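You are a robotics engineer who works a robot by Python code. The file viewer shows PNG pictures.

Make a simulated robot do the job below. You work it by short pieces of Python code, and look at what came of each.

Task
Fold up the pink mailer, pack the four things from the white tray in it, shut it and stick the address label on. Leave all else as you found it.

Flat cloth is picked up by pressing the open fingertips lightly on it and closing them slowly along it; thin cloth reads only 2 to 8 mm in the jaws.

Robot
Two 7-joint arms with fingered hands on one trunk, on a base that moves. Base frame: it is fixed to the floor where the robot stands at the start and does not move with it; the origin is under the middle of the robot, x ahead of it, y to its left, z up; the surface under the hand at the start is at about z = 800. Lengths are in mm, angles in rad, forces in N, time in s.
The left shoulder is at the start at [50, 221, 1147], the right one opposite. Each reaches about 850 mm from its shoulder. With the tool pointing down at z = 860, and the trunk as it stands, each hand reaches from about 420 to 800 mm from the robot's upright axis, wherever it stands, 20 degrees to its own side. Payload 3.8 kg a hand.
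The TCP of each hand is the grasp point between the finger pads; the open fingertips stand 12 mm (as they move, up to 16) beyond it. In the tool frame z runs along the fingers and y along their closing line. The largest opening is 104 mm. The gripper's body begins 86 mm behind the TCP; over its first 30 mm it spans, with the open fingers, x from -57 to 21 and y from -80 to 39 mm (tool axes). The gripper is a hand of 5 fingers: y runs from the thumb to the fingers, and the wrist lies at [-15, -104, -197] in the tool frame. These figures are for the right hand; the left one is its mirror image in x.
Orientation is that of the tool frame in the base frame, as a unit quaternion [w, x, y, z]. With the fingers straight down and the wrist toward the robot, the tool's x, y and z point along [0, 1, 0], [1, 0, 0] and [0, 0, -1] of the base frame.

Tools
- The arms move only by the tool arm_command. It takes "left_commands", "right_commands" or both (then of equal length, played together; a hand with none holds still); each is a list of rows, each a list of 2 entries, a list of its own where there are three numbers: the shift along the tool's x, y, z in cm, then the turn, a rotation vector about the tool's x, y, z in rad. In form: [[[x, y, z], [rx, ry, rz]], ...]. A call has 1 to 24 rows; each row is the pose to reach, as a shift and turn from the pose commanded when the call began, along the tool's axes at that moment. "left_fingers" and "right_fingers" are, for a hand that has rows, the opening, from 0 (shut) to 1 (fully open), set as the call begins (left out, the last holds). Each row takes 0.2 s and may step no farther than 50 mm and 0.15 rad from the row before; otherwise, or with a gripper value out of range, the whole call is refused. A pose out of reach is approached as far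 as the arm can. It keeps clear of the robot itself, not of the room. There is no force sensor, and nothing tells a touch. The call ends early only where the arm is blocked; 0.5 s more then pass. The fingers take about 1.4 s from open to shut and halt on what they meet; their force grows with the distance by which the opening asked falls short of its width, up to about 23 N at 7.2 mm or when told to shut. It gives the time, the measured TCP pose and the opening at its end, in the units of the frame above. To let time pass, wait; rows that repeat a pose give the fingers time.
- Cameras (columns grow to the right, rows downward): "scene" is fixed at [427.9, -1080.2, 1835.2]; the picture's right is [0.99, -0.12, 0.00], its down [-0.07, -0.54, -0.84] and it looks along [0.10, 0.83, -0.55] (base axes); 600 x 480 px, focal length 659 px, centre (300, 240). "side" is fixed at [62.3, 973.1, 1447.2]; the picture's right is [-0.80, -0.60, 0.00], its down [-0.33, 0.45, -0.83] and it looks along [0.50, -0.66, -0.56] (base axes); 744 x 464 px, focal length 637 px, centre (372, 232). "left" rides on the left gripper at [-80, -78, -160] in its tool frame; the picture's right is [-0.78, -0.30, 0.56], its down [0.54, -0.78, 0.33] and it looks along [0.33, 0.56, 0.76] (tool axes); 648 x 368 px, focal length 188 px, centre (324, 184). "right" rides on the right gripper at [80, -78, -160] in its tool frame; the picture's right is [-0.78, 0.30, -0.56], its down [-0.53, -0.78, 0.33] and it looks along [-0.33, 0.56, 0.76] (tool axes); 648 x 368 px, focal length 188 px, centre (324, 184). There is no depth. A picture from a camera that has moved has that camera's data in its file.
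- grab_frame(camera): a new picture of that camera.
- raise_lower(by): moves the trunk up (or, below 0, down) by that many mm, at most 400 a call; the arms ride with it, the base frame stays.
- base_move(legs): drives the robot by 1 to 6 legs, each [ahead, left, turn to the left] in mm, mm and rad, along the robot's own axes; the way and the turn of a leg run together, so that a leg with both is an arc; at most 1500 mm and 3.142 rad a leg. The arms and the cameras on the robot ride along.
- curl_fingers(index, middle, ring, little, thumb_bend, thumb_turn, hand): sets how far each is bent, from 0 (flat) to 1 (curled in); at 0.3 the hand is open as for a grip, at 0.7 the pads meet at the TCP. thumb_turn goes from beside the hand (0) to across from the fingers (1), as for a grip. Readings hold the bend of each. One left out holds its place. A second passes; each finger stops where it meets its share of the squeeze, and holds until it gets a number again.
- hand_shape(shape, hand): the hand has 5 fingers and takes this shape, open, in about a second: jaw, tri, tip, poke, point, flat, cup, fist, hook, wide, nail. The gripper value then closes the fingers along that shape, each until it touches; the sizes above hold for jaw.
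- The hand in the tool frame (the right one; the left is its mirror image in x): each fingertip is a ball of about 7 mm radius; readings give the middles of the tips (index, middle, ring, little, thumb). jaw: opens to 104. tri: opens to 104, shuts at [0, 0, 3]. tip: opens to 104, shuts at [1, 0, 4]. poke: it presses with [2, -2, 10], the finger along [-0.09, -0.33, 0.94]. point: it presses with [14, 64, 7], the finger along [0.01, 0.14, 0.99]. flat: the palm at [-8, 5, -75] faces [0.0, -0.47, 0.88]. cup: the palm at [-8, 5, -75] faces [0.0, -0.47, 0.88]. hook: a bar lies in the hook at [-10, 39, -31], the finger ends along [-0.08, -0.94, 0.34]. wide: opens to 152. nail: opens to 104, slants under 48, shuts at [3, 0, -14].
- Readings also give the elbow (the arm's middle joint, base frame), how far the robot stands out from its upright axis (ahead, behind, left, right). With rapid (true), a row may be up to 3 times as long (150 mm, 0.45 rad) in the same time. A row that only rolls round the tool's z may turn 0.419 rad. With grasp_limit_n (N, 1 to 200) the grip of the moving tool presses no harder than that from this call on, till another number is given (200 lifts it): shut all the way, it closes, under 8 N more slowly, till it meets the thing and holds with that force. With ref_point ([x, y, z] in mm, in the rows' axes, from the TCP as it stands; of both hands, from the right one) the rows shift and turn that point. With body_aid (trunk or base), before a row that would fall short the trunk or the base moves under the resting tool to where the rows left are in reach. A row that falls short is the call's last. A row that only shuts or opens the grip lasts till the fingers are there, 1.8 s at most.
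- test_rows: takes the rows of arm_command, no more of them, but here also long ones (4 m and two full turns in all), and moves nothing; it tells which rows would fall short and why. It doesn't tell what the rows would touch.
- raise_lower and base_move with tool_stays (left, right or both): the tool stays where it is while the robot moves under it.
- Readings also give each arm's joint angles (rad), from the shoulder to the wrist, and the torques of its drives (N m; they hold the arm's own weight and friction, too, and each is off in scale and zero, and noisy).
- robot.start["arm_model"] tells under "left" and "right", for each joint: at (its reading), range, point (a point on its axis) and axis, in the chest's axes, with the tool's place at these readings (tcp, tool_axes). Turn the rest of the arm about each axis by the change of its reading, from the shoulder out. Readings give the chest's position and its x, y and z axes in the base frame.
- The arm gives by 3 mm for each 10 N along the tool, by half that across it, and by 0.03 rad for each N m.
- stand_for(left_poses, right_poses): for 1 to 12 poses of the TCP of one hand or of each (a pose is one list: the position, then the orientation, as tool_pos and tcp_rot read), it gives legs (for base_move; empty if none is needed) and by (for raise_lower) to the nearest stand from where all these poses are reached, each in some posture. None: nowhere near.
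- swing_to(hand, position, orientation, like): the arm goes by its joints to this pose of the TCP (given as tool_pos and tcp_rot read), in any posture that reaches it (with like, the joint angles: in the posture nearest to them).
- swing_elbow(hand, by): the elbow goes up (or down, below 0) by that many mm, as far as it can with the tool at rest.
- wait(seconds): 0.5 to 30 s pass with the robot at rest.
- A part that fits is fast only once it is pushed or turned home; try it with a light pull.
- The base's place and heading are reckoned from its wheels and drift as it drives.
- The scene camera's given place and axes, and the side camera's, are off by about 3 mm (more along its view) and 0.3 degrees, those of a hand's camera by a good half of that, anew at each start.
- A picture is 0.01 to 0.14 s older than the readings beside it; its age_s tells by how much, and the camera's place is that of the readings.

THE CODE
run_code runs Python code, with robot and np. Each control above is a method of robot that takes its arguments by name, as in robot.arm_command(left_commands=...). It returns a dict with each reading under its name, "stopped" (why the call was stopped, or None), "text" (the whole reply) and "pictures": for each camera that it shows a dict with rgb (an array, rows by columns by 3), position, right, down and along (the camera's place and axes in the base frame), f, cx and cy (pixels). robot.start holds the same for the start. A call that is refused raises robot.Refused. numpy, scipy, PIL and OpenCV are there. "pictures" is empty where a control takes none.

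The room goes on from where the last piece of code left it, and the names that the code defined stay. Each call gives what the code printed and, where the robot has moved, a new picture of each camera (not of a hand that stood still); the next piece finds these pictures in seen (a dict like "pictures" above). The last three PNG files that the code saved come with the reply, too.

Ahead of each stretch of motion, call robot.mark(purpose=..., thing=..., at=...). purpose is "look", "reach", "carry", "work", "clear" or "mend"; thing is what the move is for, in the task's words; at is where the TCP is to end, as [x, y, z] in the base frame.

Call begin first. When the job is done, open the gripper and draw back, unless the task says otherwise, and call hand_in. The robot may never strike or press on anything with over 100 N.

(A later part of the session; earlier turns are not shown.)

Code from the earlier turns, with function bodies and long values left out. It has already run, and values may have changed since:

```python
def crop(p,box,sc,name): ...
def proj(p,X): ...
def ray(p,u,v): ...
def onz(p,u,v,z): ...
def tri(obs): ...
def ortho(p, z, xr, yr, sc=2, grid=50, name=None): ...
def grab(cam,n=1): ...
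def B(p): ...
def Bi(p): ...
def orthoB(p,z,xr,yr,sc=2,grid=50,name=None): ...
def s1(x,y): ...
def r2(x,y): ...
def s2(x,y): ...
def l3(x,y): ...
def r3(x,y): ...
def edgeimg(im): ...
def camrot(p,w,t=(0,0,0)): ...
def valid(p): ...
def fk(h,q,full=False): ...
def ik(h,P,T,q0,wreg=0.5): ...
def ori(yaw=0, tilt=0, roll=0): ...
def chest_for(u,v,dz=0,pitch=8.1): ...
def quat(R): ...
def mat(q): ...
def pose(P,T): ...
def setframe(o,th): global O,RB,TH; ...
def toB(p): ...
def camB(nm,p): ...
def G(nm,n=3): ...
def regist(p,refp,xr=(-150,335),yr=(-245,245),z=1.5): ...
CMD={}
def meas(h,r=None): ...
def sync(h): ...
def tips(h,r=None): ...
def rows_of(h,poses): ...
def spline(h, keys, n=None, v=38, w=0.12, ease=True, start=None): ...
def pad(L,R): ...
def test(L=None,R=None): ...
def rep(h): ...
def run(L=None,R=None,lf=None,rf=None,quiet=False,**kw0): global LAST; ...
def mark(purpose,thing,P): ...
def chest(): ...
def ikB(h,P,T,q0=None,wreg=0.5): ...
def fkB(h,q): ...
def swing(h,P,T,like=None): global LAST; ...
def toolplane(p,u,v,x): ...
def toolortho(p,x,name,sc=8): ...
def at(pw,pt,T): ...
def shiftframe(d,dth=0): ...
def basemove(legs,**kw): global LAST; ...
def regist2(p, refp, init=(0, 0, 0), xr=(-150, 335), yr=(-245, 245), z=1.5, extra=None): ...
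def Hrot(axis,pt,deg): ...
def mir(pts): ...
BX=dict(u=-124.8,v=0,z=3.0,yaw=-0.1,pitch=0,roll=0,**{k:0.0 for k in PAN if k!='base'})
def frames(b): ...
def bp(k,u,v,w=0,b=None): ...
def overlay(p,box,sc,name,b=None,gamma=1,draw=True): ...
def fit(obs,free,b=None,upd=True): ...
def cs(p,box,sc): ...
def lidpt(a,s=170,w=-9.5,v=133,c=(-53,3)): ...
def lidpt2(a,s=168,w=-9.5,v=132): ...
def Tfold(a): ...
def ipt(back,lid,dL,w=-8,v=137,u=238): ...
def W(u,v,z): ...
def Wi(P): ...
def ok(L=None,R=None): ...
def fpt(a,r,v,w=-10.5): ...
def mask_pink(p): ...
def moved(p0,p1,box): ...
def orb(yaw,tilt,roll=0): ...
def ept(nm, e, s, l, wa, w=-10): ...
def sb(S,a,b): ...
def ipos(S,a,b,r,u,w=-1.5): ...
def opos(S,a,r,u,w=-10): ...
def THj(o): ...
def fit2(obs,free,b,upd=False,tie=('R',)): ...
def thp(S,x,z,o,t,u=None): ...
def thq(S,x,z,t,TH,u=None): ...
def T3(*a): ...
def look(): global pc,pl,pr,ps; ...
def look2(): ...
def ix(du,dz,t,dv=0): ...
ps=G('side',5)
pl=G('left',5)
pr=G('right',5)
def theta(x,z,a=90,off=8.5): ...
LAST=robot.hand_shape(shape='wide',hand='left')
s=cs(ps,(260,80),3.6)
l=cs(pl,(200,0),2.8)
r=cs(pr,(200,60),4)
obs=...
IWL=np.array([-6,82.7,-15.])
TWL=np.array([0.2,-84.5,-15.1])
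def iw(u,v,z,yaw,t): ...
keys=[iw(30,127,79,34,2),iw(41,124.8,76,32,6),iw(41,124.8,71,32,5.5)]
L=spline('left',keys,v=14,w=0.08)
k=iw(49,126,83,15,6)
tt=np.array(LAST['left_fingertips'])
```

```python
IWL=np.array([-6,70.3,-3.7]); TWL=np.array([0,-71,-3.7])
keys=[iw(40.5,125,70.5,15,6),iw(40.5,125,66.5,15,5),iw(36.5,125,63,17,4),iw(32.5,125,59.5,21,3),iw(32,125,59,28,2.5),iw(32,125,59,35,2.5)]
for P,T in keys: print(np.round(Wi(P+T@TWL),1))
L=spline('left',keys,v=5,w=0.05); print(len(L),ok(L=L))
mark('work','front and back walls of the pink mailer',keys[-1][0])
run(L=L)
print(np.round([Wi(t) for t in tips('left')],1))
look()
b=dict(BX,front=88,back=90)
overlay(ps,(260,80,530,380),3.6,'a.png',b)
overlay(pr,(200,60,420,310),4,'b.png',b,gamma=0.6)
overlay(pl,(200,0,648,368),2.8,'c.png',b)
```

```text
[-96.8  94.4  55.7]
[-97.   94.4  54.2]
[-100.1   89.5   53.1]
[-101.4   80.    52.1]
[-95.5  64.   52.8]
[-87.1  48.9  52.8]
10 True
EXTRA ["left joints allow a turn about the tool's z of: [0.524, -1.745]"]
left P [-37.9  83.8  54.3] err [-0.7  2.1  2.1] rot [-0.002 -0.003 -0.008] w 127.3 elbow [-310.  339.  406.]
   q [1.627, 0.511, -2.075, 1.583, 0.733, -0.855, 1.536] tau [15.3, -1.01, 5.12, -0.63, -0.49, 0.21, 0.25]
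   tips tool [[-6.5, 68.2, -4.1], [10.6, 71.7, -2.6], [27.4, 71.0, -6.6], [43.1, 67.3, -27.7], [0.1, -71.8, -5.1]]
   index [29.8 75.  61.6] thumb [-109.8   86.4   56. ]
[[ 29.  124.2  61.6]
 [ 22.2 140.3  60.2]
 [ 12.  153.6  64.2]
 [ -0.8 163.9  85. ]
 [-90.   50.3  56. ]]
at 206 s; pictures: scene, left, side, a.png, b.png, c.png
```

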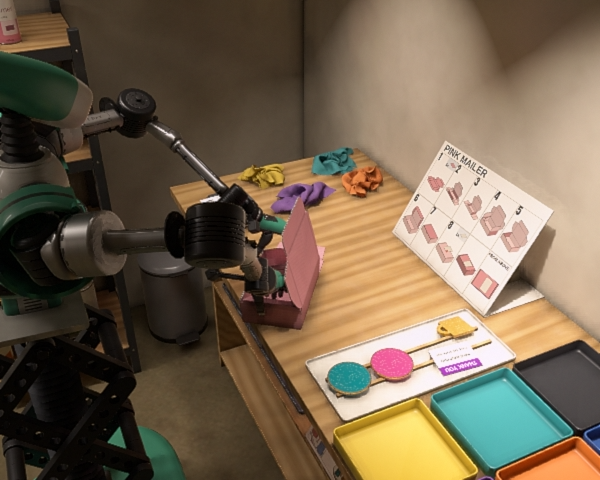

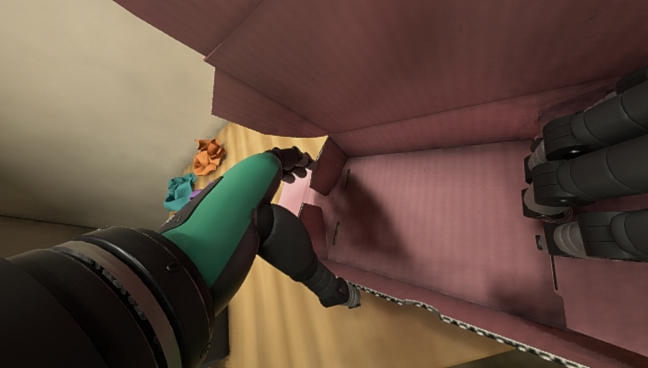

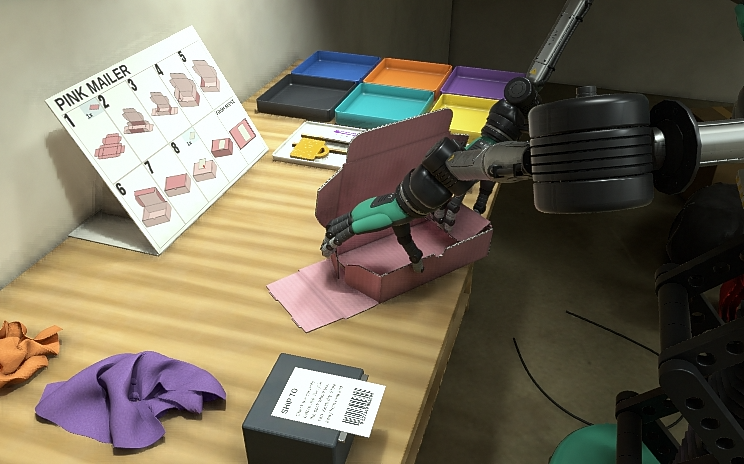

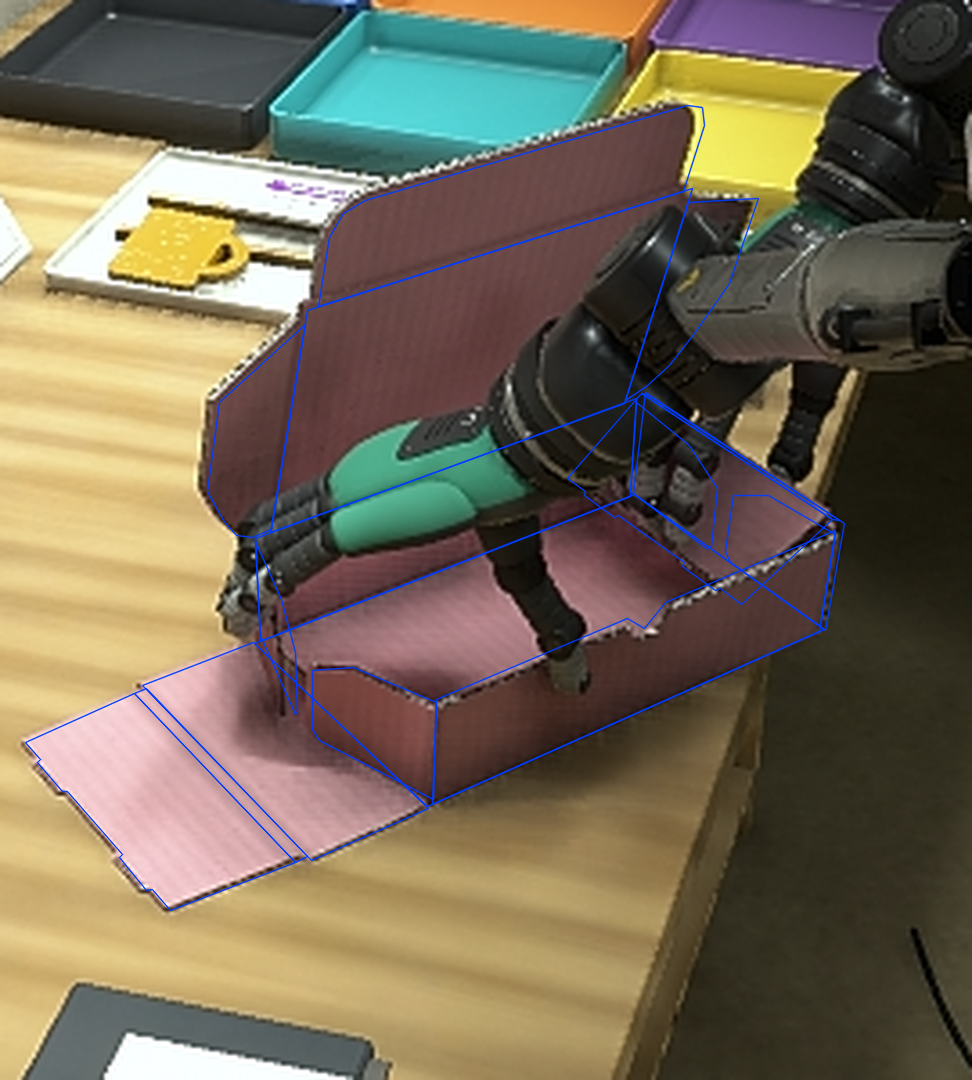

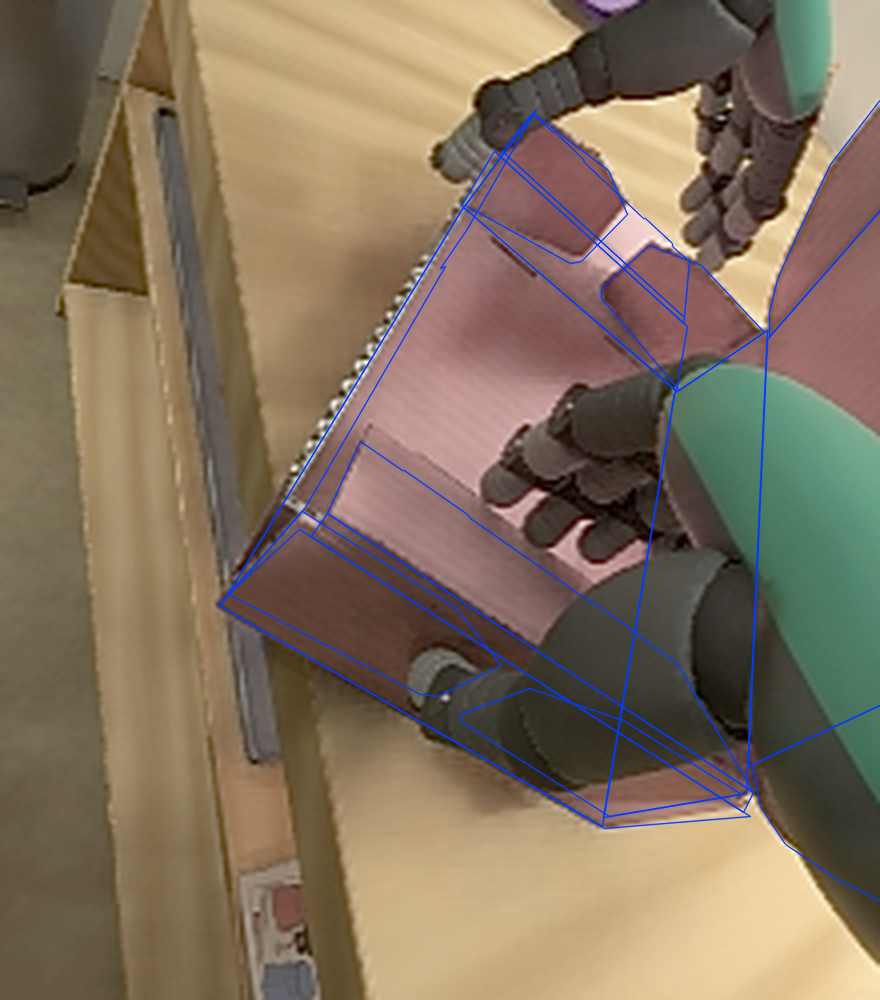

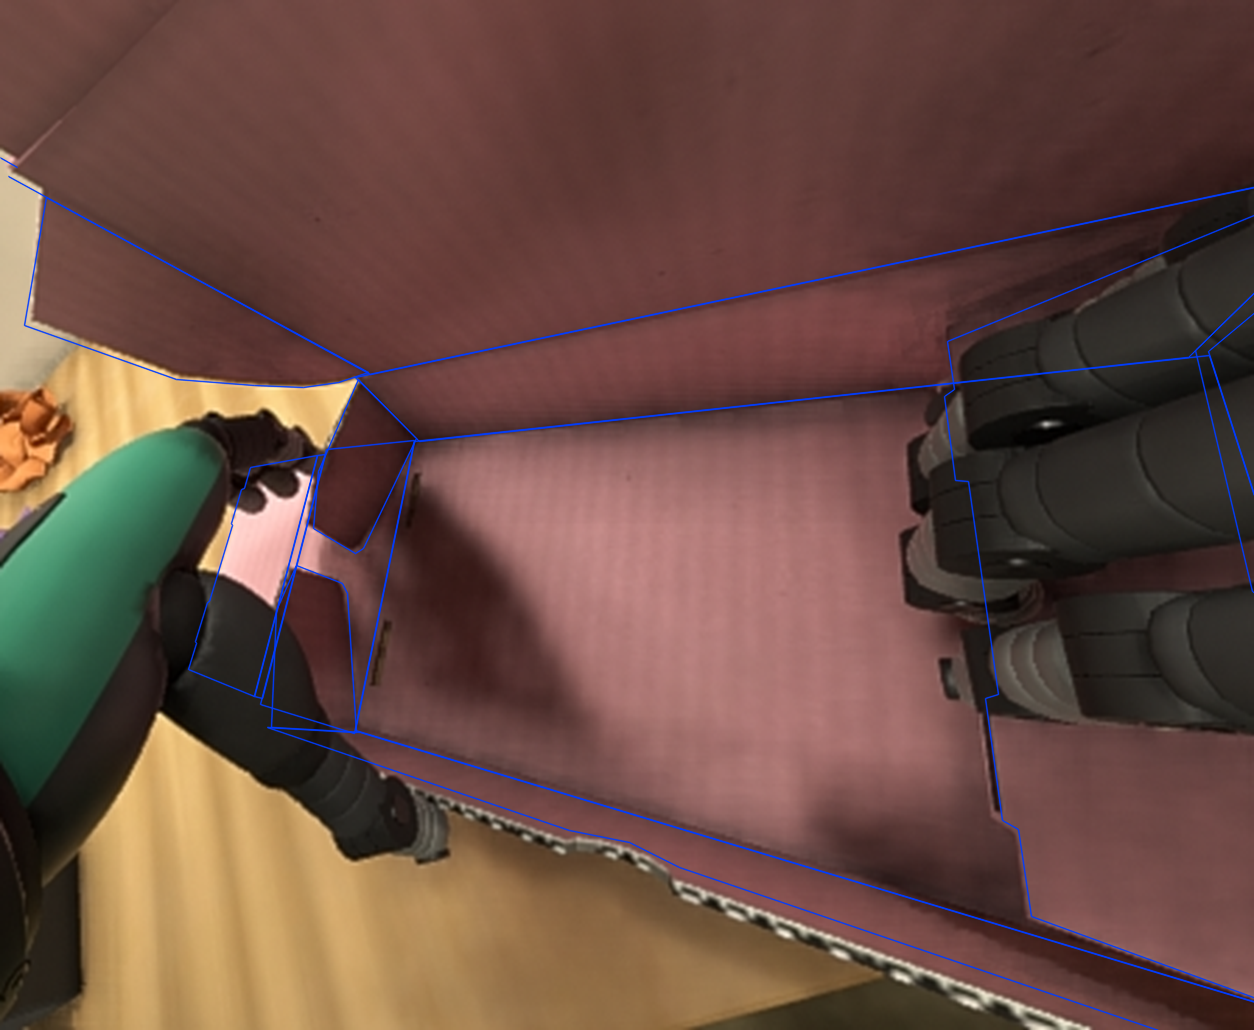

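```python
k=iw(32,125,59,38,2.5)
run(L=spline('left',[k],n=2,ease=False),quiet=True)
mark('work','right inner wall of the pink mailer',CMD['right'][0])
LAST=robot.curl_fingers(index=0.57,middle=0.57,ring=0.57,little=0.5,hand='right')
print(LAST['right_bend']); rep('right')
for h in ['left','right']: print(np.round([Wi(t) for t in tips(h)],1))
for t in tips('right')[:3]:
    w=Wi(t); print(theta(-w[1],w[2]))
look()
b=dict(BX,front=88,back=90,oR=90,sR=73,iR=73)
overlay(ps,(260,80,530,380),3.6,'a.png',b)
overlay(pr,(200,60,420,310),4,'b.png',b,gamma=0.6)
overlay(pl,(200,0,648,368),2.8,'c.png',b)
```

```text
EXTRA ["left joints allow a turn about the tool's z of: [0.698, -1.745]"]
[0.6, 0.5, 0.56, 0.42, 0.64, 0.99]
right P [-146.3  -84.9   49.1] err [-0.8 -0.2  1. ] rot [ 0.004  0.002 -0.002] w 23.7 elbow [-333. -379.  477.]
   q [1.965, 0.623, -2.56, 1.869, -0.014, -0.08, 1.738] tau [14.6, 0.01, 6.99, -0.13, -0.04, 0.01, 0.08]
   tips tool [[5.7, 20.7, 3.0], [-10.7, 31.9, 4.3], [-28.2, 26.1, 0.5], [-45.4, 44.9, -12.8], [3.0, -17.8, 4.4]]
   index [-139.1  -64.5   48.3] thumb [-158.6  -97.4   42.8]
[[ 32.4 124.1  60.5]
 [ 22.9 138.5  58.9]
 [ 11.9 151.3  62.8]
 [ -1.5 161.   83.6]
 [-82.4  42.4  54.3]]
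[[ -23.8  -88.4   48.3]
 [  -7.8  -76.7   48.2]
 [   9.9  -82.3   51.3]
 [  26.6  -64.6   66.4]
 [ -20.  -126.5   42.8]]
(np.float64(235.5), 25.9)
(np.float64(220.5), 37.0)
(np.float64(222.5), 30.3)
at 209 s; pictures: scene, right, left, side, a.png, b.png, c.png
```

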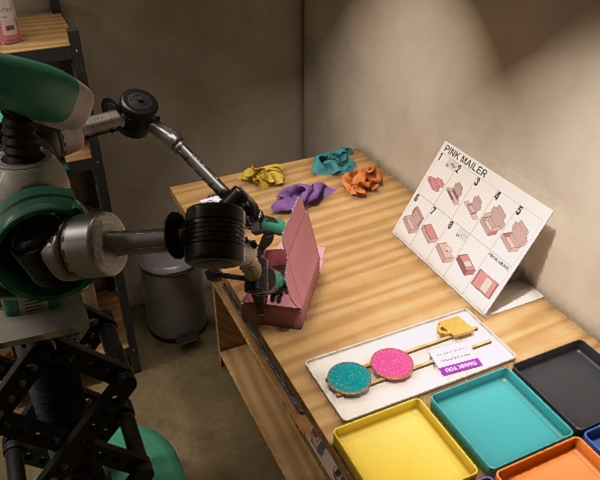

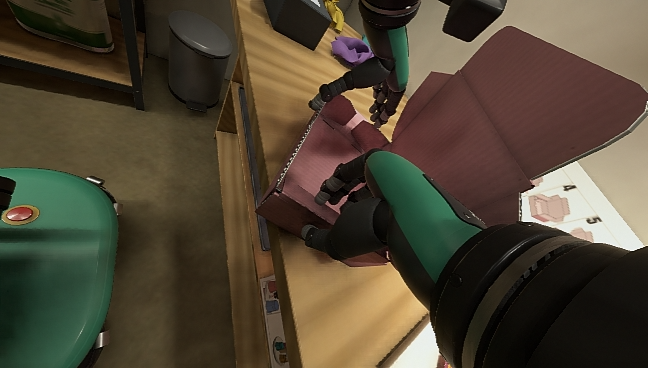

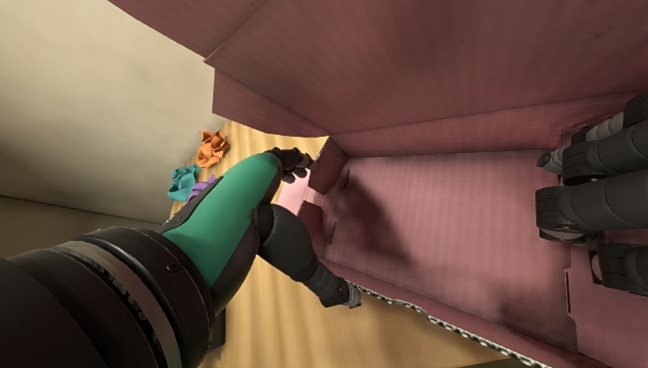

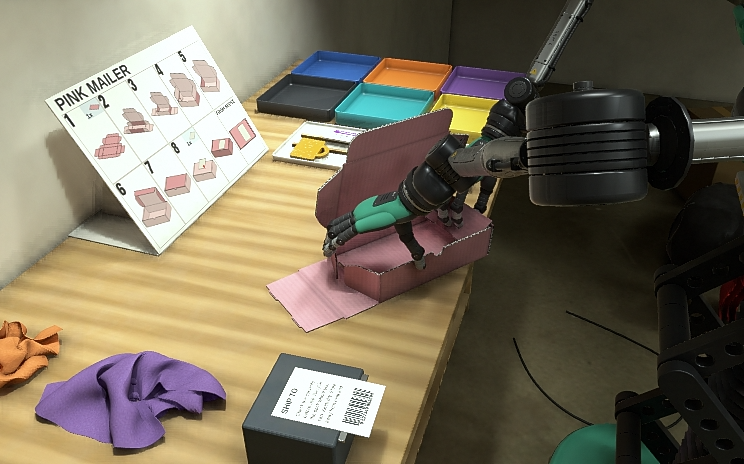

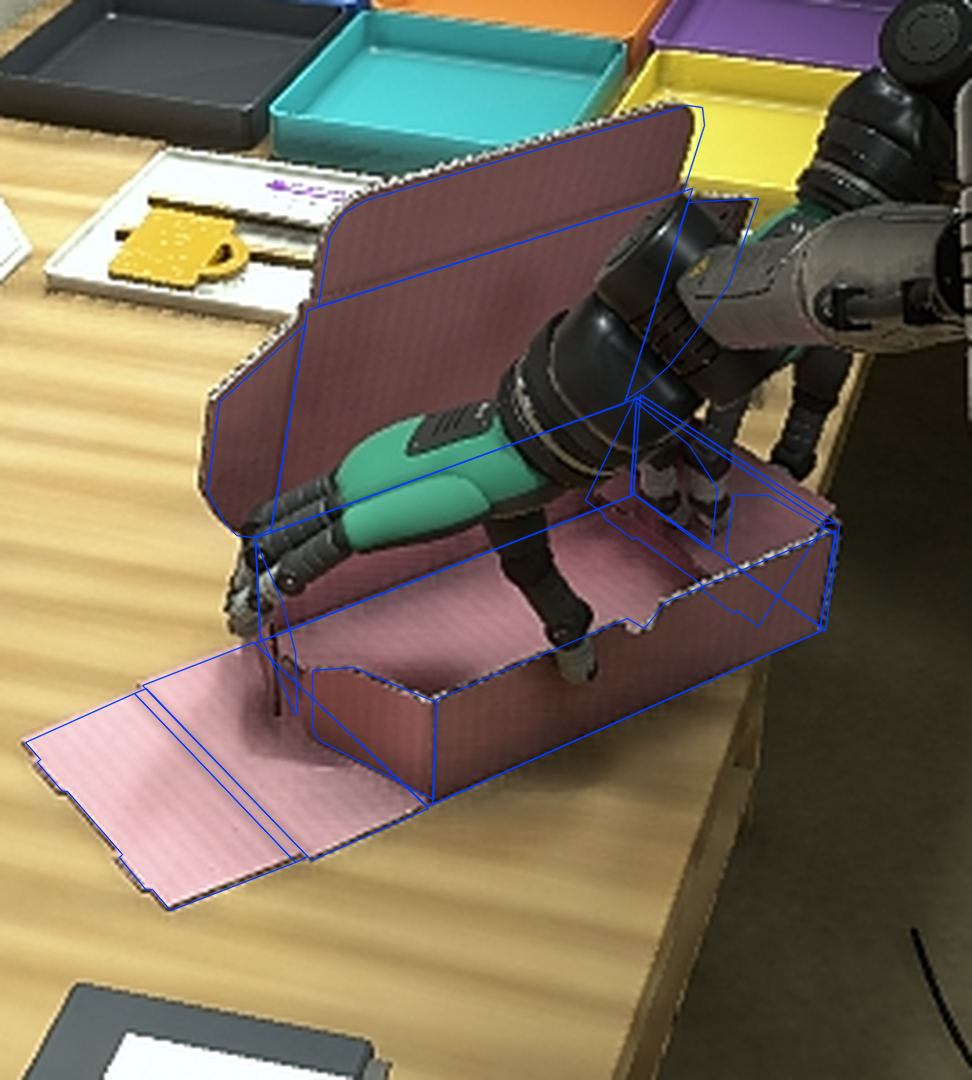

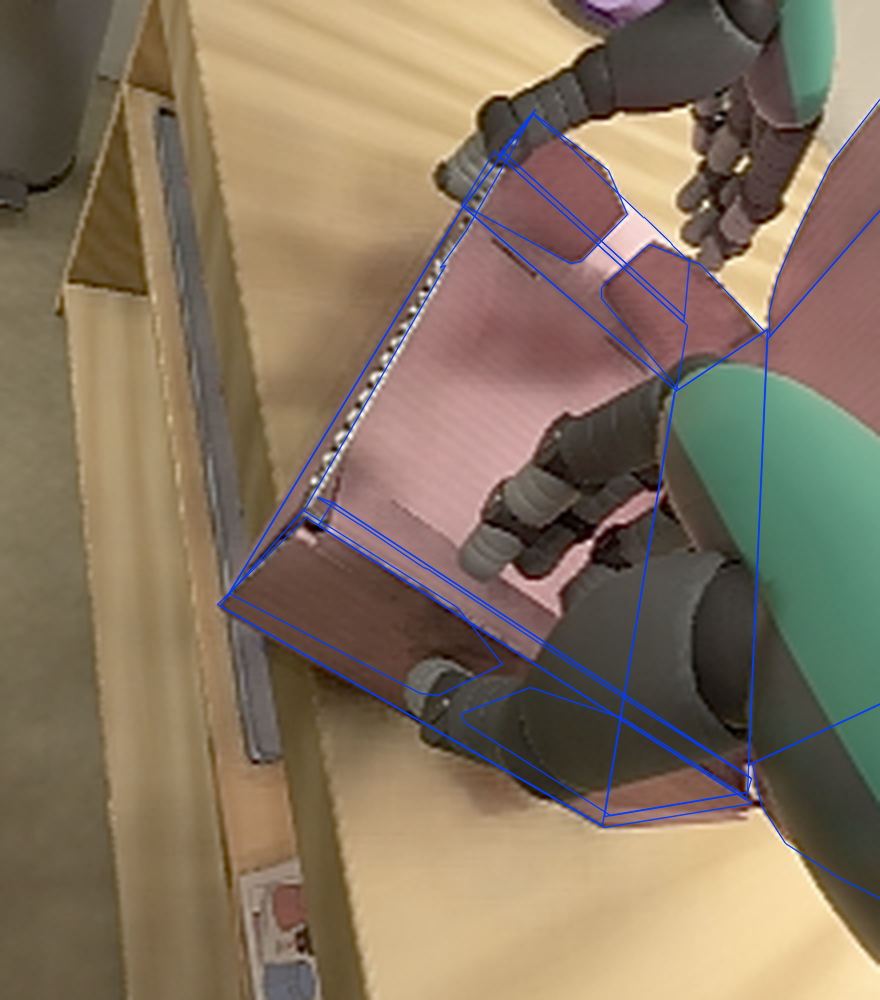

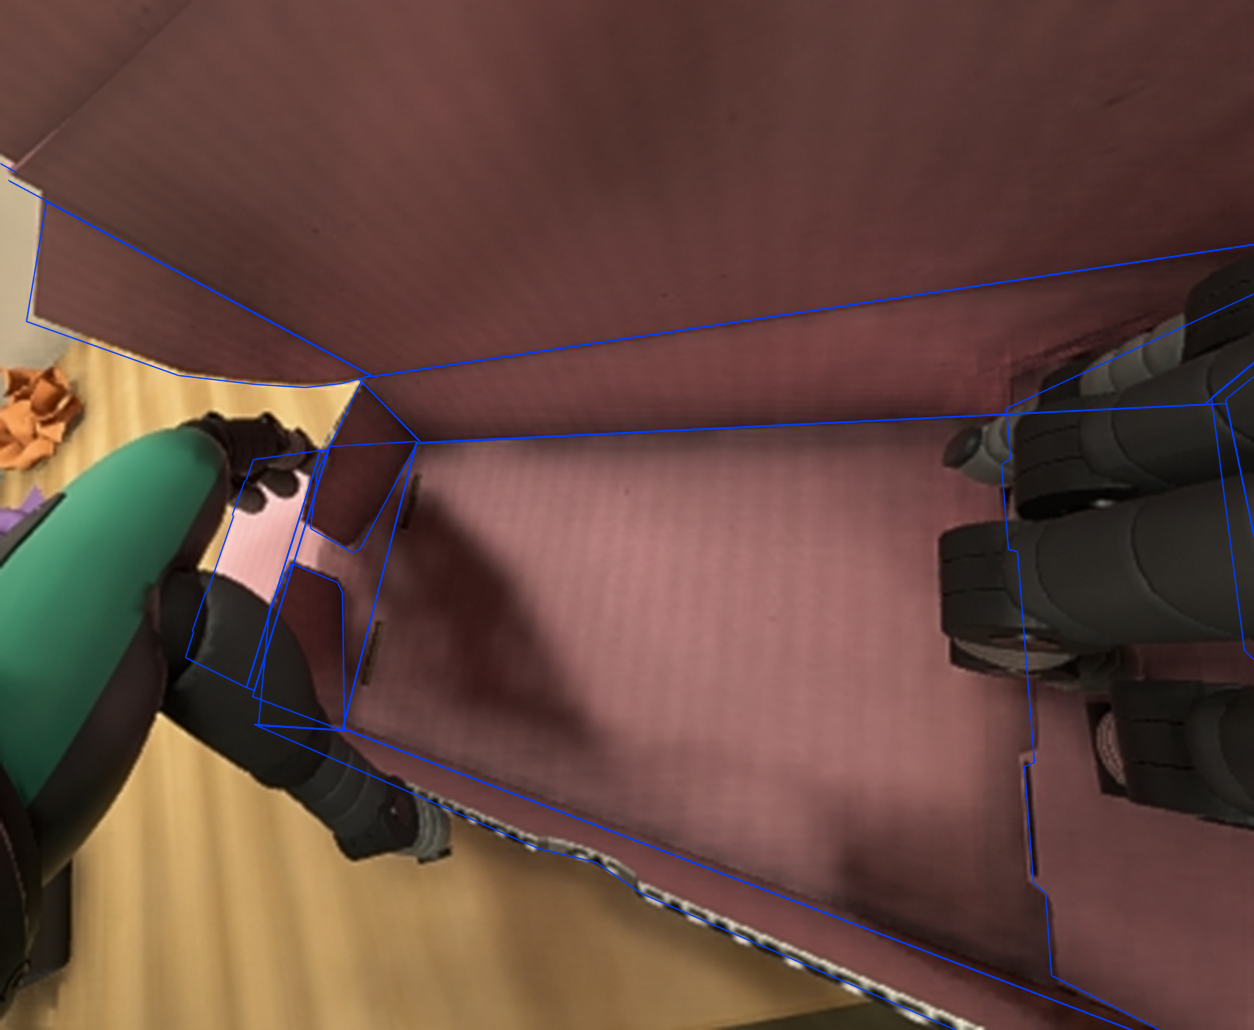

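```python
k=at(W(-19,-111.5,36),[0,0,0],orb(90,2))
R=spline('right',[k],v=5); print(len(R),ok(R=R))
mark('work','right inner wall of the pink mailer',k[0])
run(R=R,quiet=True)
print(np.round([Wi(t) for t in tips('right')],1))
k2=at(W(-19,-113,32),[0,0,0],orb(90,0))
run(R=spline('right',[k2],n=5),rf=0)
for h in ['left','right']: print(np.round([Wi(t) for t in tips(h)],1))
look()
b=dict(BX,front=88,back=90,oR=90,sR=88,iR=88)
overlay(ps,(260,80,530,380),3.6,'a.png',b)
overlay(pr,(200,60,420,310),4,'b.png',b,gamma=0.6)
overlay(pl,(200,0,648,368),2.8,'c.png',b,gamma=0.7)
```

```text
5 True
EXTRA ["right joints allow a turn about the tool's z of: [2.793, 0.0]"]
[[ -26.2  -85.4   34.6]
 [  -8.9  -86.    36. ]
 [   8.3  -86.3   39.5]
 [  21.8  -76.6   52.7]
 [ -24.3 -129.2   33. ]]
EXTRA ["right joints allow a turn about the tool's z of: [2.443, 0.0]"]
right P [-151.7  -86.6   33. ] err [-1.9  0.6  1. ] rot [ 0.002 -0.001  0.001] w 23.5 elbow [-325. -363.  476.]
   q [1.948, 0.553, -2.559, 1.838, 0.759, -0.131, 1.04] tau [16.25, 0.11, 6.82, -0.83, 0.07, 0.29, 0.29]
   tips tool [[5.9, 21.6, 2.2], [-11.3, 20.4, 2.6], [-27.4, 20.1, 0.2], [-43.0, 20.4, -13.4], [3.6, -8.8, 0.4]]
   index [-143.6  -65.7   30.8] thumb [-159.8  -91.5   32.6]
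[[ 30.9 124.2  62.4]
 [ 23.6 139.   60.5]
 [ 12.6 151.8  64.4]
 [ -0.8 161.4  85.2]
 [-81.9  44.5  55.5]]
[[ -26.8  -92.1   30.8]
 [  -9.6  -93.3   30.4]
 [   6.5  -93.5   32.8]
 [  22.1  -93.2   46.4]
 [ -24.4 -122.5   32.6]]
at 213 s; pictures: scene, right, side, a.png, b.png, c.png
```

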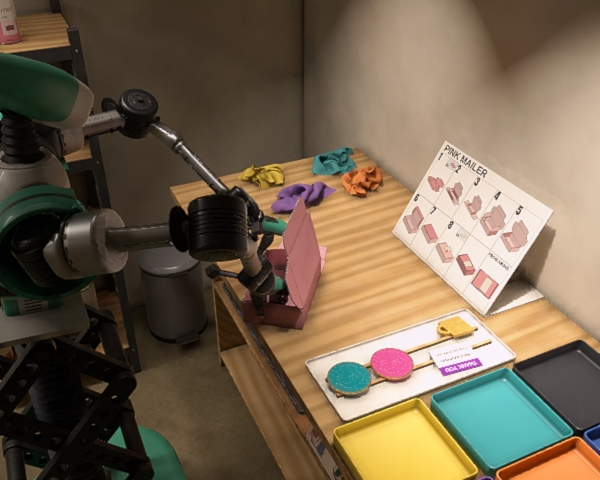

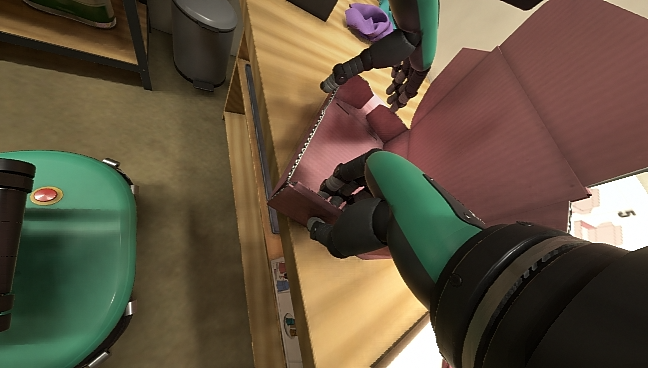

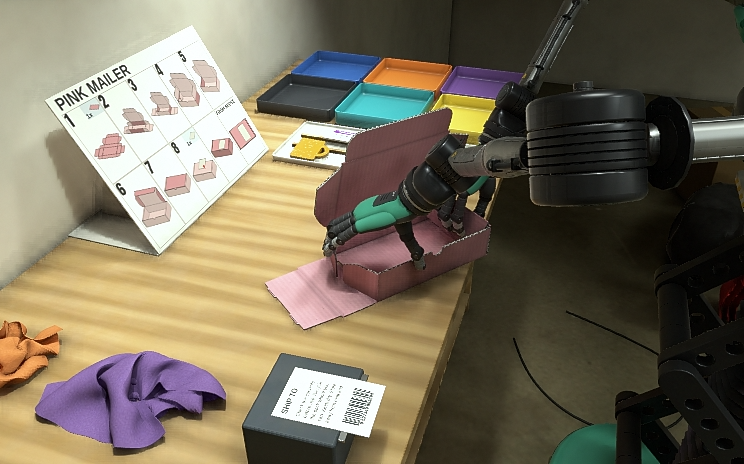

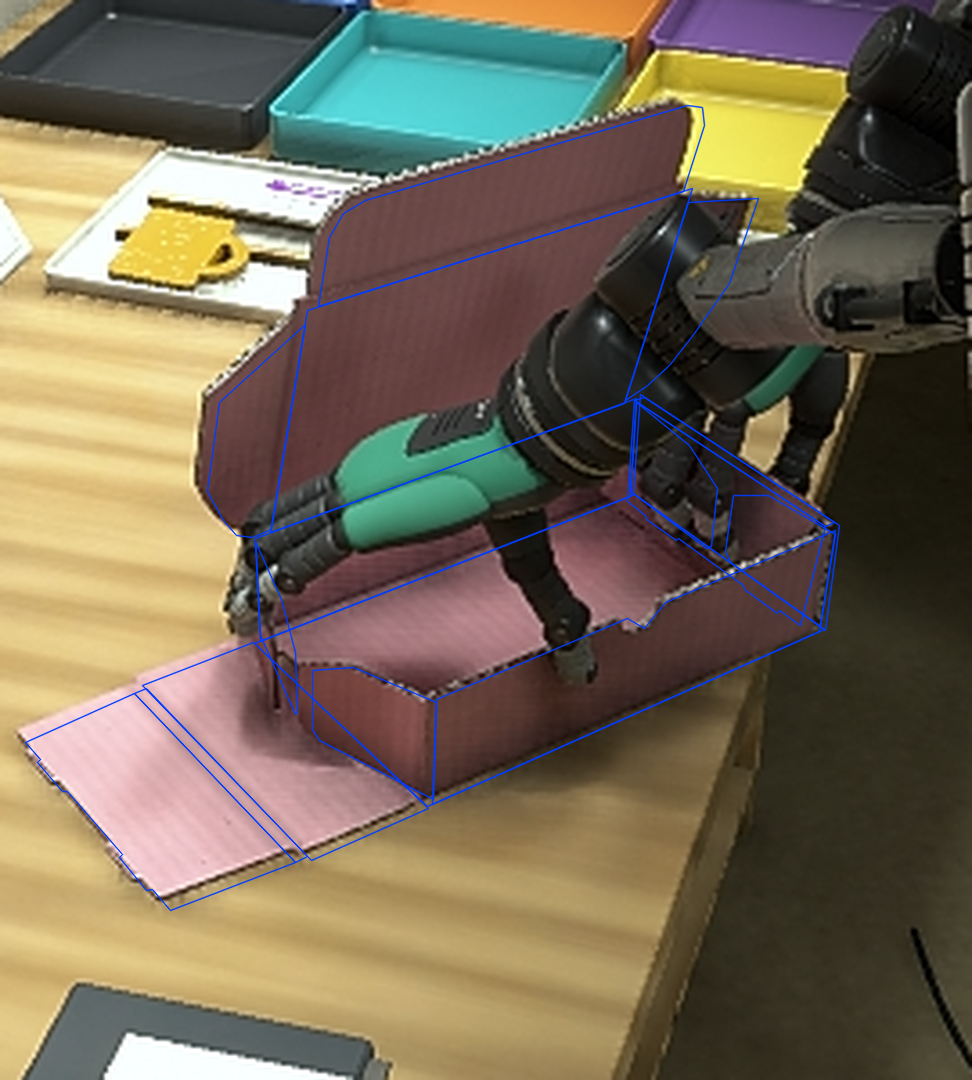

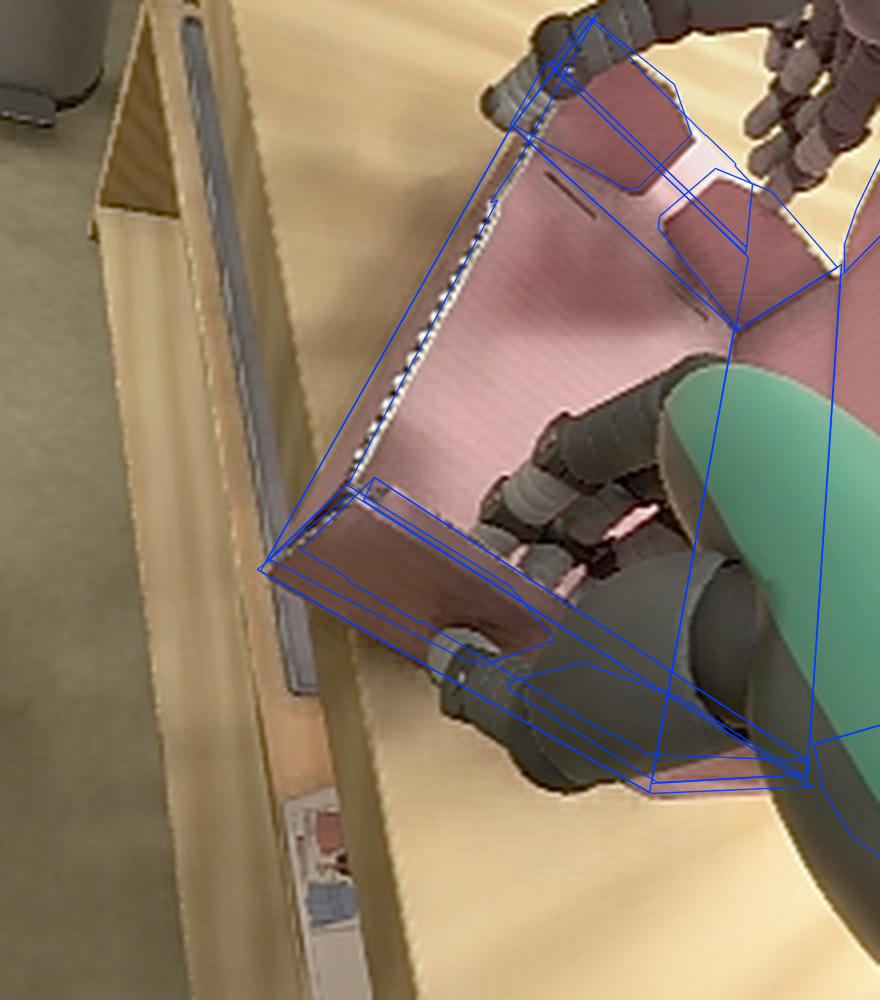

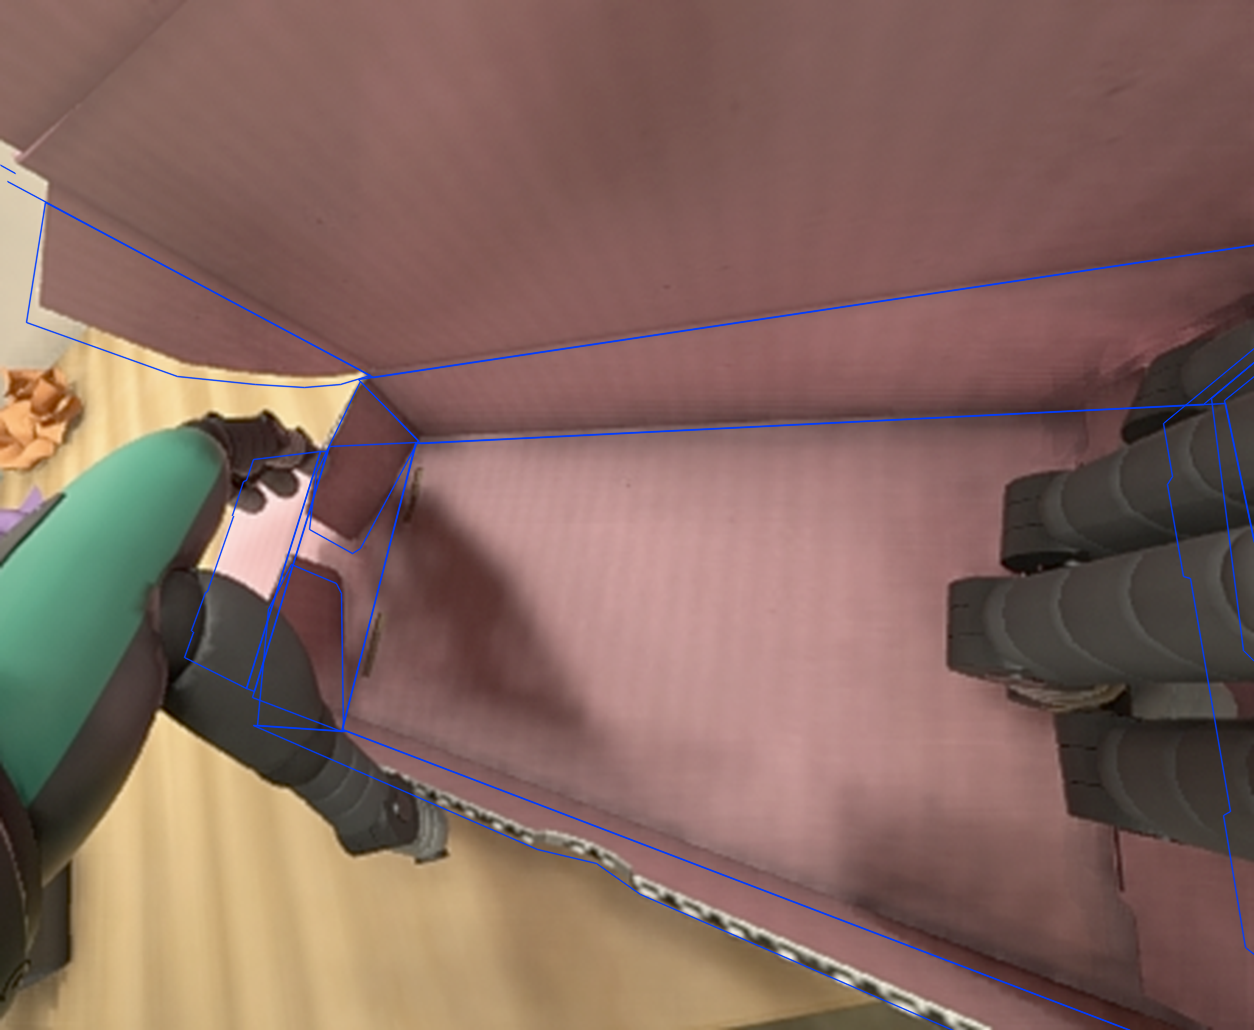

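```python
LAST=robot.wait(seconds=1.0)
rep('right'); print(LAST['right_bend'],LAST['right_shape'])
print(np.round([Wi(t) for t in tips('right')],1))
ps=G('side',6);pl=G('left',6);pr=G('right',6)
overlay(pl,(540,230,648,368),7,'a.png',gamma=0.55,draw=False)
overlay(pr,(255,160,345,240),10,'b.png',gamma=0.55,draw=False)
overlay(ps,(420,180,510,270),10,'c.png',gamma=0.6,draw=False)
```

```text
right P [-151.8  -86.6   33. ] err [-2.   0.5  1. ] rot [0.001 0.002 0.001] w 23.6 elbow [-325. -361.  476.]
   q [1.95, 0.552, -2.56, 1.838, 0.761, -0.131, 1.042] tau [16.48, -0.33, 6.57, -0.82, 0.17, 0.32, 0.28]
   tips tool [[6.2, 21.2, 3.8], [-11.3, 20.4, 2.6], [-27.5, 19.9, -0.3], [-43.1, 20.2, -12.3], [3.6, -8.8, 0.4]]
   index [-144.2  -65.9   29.2] thumb [-159.9  -91.6   32.6]
[0.6, 0.6, 0.61, 0.62, 0.63, 1.0] jaw
[[ -27.2  -92.6   29.2]
 [  -9.7  -93.4   30.4]
 [   6.6  -93.9   33.2]
 [  22.2  -93.5   45.2]
 [ -24.5 -122.6   32.6]]
at 214 s; pictures: scene, side, a.png, b.png, c.png
```

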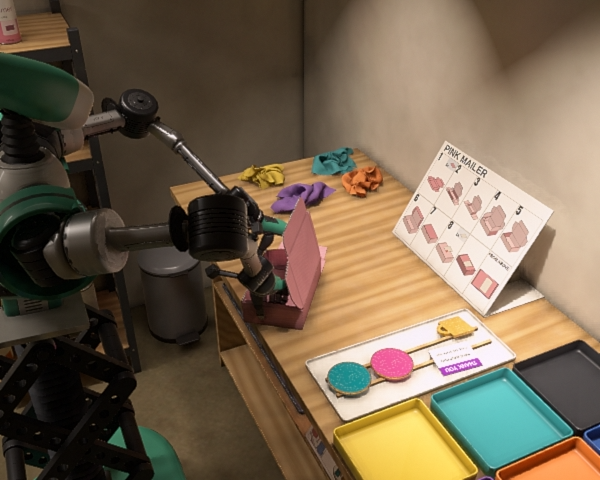

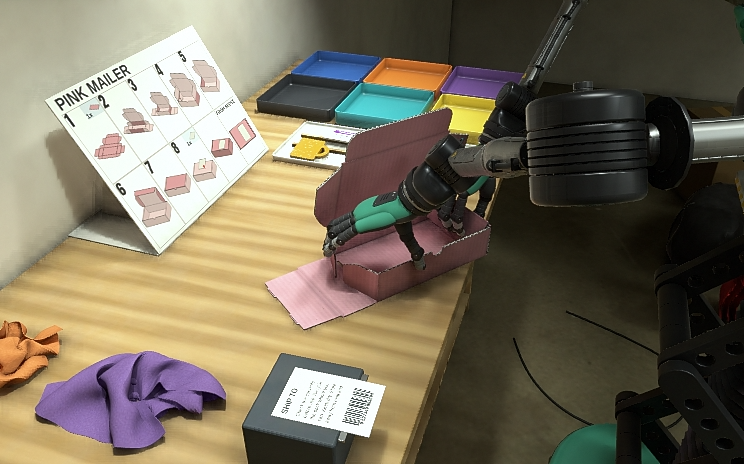

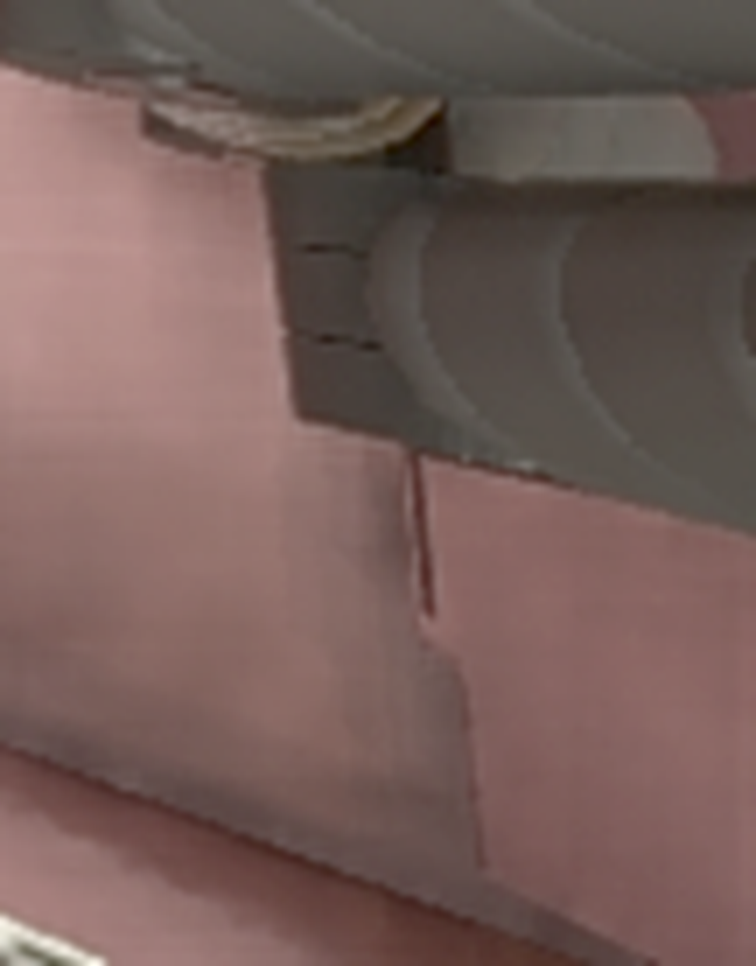

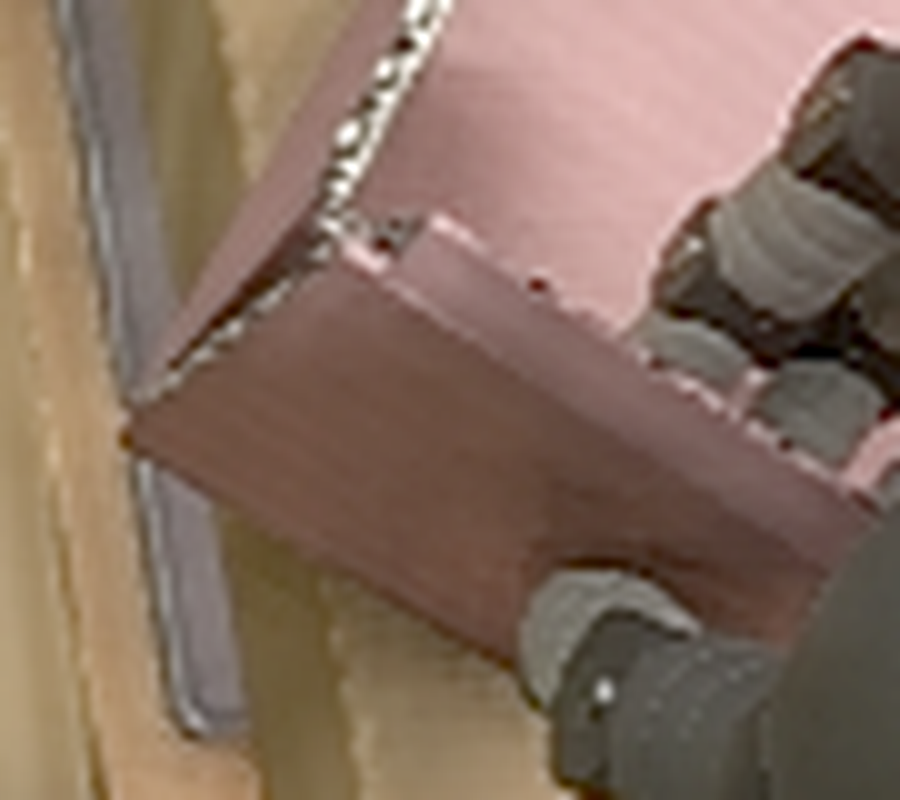

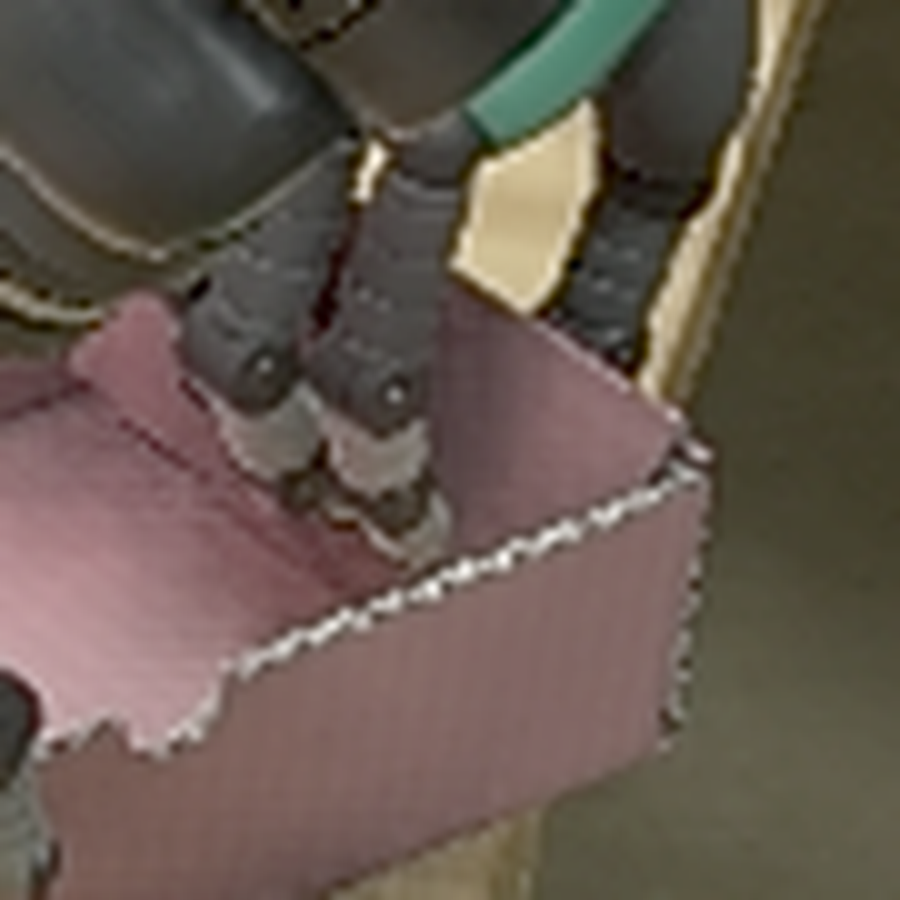

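```python
l=cs(pl,(540,230),7); l2=cs(pl,(200,0),2.8); r=cs(pr,(255,160),10); s=cs(ps,(420,180),10); s2=cs(ps,(260,80),3.6); r2=cs(pr,(200,60),4)
obs=[l(483,865,'iR',-66,-240),l(428,640,'iR',-50,-242),l2(1086,420,'iR',66,-240),
l2(419,468,'base',50,110),l2(409,521,'base',26,110),l2(378,613,'base',-26,110),l2(366,676,'base',-50,110),l2(362,378,'back',131,113),l2(570,840,'front',-121,0),
r(125,437,'base',-72,-116),r(338,238,'oR',-73,-176),r(438,215,'iR',-70,-182),r(325,232,'front',-131,-113),r2(652,797,'base',72,-116),
s(672,742,'base',-72,-116),s(692,478,'front',-131,-113),s(680,425,'iR',-70,-182),s(72,365,'iR',66,-240),s2(160,898,'iL',-66,240),s2(20,735,'iL',66,240),s2(429,697,'front',-131,113),s2(203,394,'dL',247,155)]
b=fit2(obs,['u','v','yaw','front','back','lid','oR','iR'],dict(BX,front=88,back=90,oR=90,sR=82,iR=82),upd=True)
for q in [(-66,-240),(-50,-242),(-70,-182),(66,-240)]: print(q,np.round(Wi(bp('iR',*q)),1))
print(np.round([Wi(t) for t in tips('right')],1))
```

```text
{'u': -63.7, 'v': -8.8, 'yaw': -37.3, 'front': 87.7, 'back': 94.0, 'lid': 8.9, 'oR': 88.0, 'iR': 81.6} res [-0.4, 0.5, 0.6, -0.6, -0.1, -3.6, -0.8, 1.3, -1.3, -1.9, 0.0, 1.9, -0.6, -2.3, -1.5, -0.6, 6.2, 1.2, 0.3, -1.8, 0.9, 0.4, -2.6, -1.3, 2.9, -4.3, 0.4, -0.7, -0.1, 0.3, 1.1, -0.5, 0.3, 2.7, 1.0, 2.6, -1.0, 1.0, -0.8, -0.5, -1.1, -0.7, 1.4, -1.0]
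(-66, -240) [-66.  -93.5   9.1]
(-50, -242) [-50.  -92.8   7.3]
(-70, -182) [ -70.  -112.2   64. ]
(66, -240) [ 66.  -93.5   9.1]
[[ -29.4  -94.2   29.2]
 [ -11.9  -94.7   30.4]
 [   4.3  -94.9   33.2]
 [  19.9  -94.4   45.2]
 [ -26.3 -124.1   32.6]]
at 214 s; pictures: none, as the robot has not moved
```

```python
k=at(W(-16,-111.5,18),[0,0,0],orb(90,0))
R=spline('right',[k],n=4); print(len(R),ok(R=R))
mark('work','right inner wall of the pink mailer',k[0])
run(R=R,rf=0.30,quiet=True)
print(LAST['right_gripper_width'],np.round([Wi(t) for t in tips('right')],1))
k2=at(W(-16,-113,18.5),[0,0,0],orb(90,0))
run(R=spline('right',[k2],n=4),rf=0)
for h in ['left','right']: print(np.round([Wi(t) for t in tips(h)],1))
ps=G('side',4);pl=G('left',4);pr=G('right',4)
overlay(pl,(200,0,648,368),2.8,'a.png',gamma=0.6,draw=False)
overlay(pr,(255,120,385,260),7,'b.png',gamma=0.55,draw=False)
overlay(ps,(420,180,510,270),10,'c.png',gamma=0.6,draw=False)
```

```text
4 True
EXTRA ["right joints allow a turn about the tool's z of: [2.443, 0.0]"]
33.3 [[ -21.1  -85.6   19.2]
 [  -5.   -85.1   18.4]
 [  12.7  -86.7   21.5]
 [  26.7  -87.8   34.7]
 [ -19.  -125.4   20.6]]
EXTRA ["right joints allow a turn about the tool's z of: [2.443, 0.0]"]
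right P [-146.7  -89.7   18.8] err [-1.8 -0.8  0.3] rot [-0.005  0.003 -0.002] w 25.0 elbow [-323. -361.  464.]
   q [1.894, 0.555, -2.536, 1.798, 0.745, -0.143, 1.038] tau [17.31, 0.37, 8.54, -0.59, -0.04, 0.37, 0.19]
   tips tool [[4.9, 22.5, 3.6], [-10.9, 22.5, 3.4], [-28.4, 20.6, -0.9], [-43.0, 21.2, -13.4], [2.9, -7.1, 0.4]]
   index [-136.9  -68.9   15.1] thumb [-153.3  -93.6   18.4]
[[ 28.  123.7  59.1]
 [ 18.1 137.7  57.7]
 [  6.9 150.3  61.6]
 [ -6.5 159.8  82.4]
 [-85.9  41.5  53.5]]
[[ -21.8  -92.2   15.1]
 [  -6.   -92.2   15.3]
 [  11.5  -94.1   19.6]
 [  26.1  -93.5   32.1]
 [ -19.8 -121.8   18.4]]
at 217 s; pictures: scene, right, side, a.png, b.png, c.png
```

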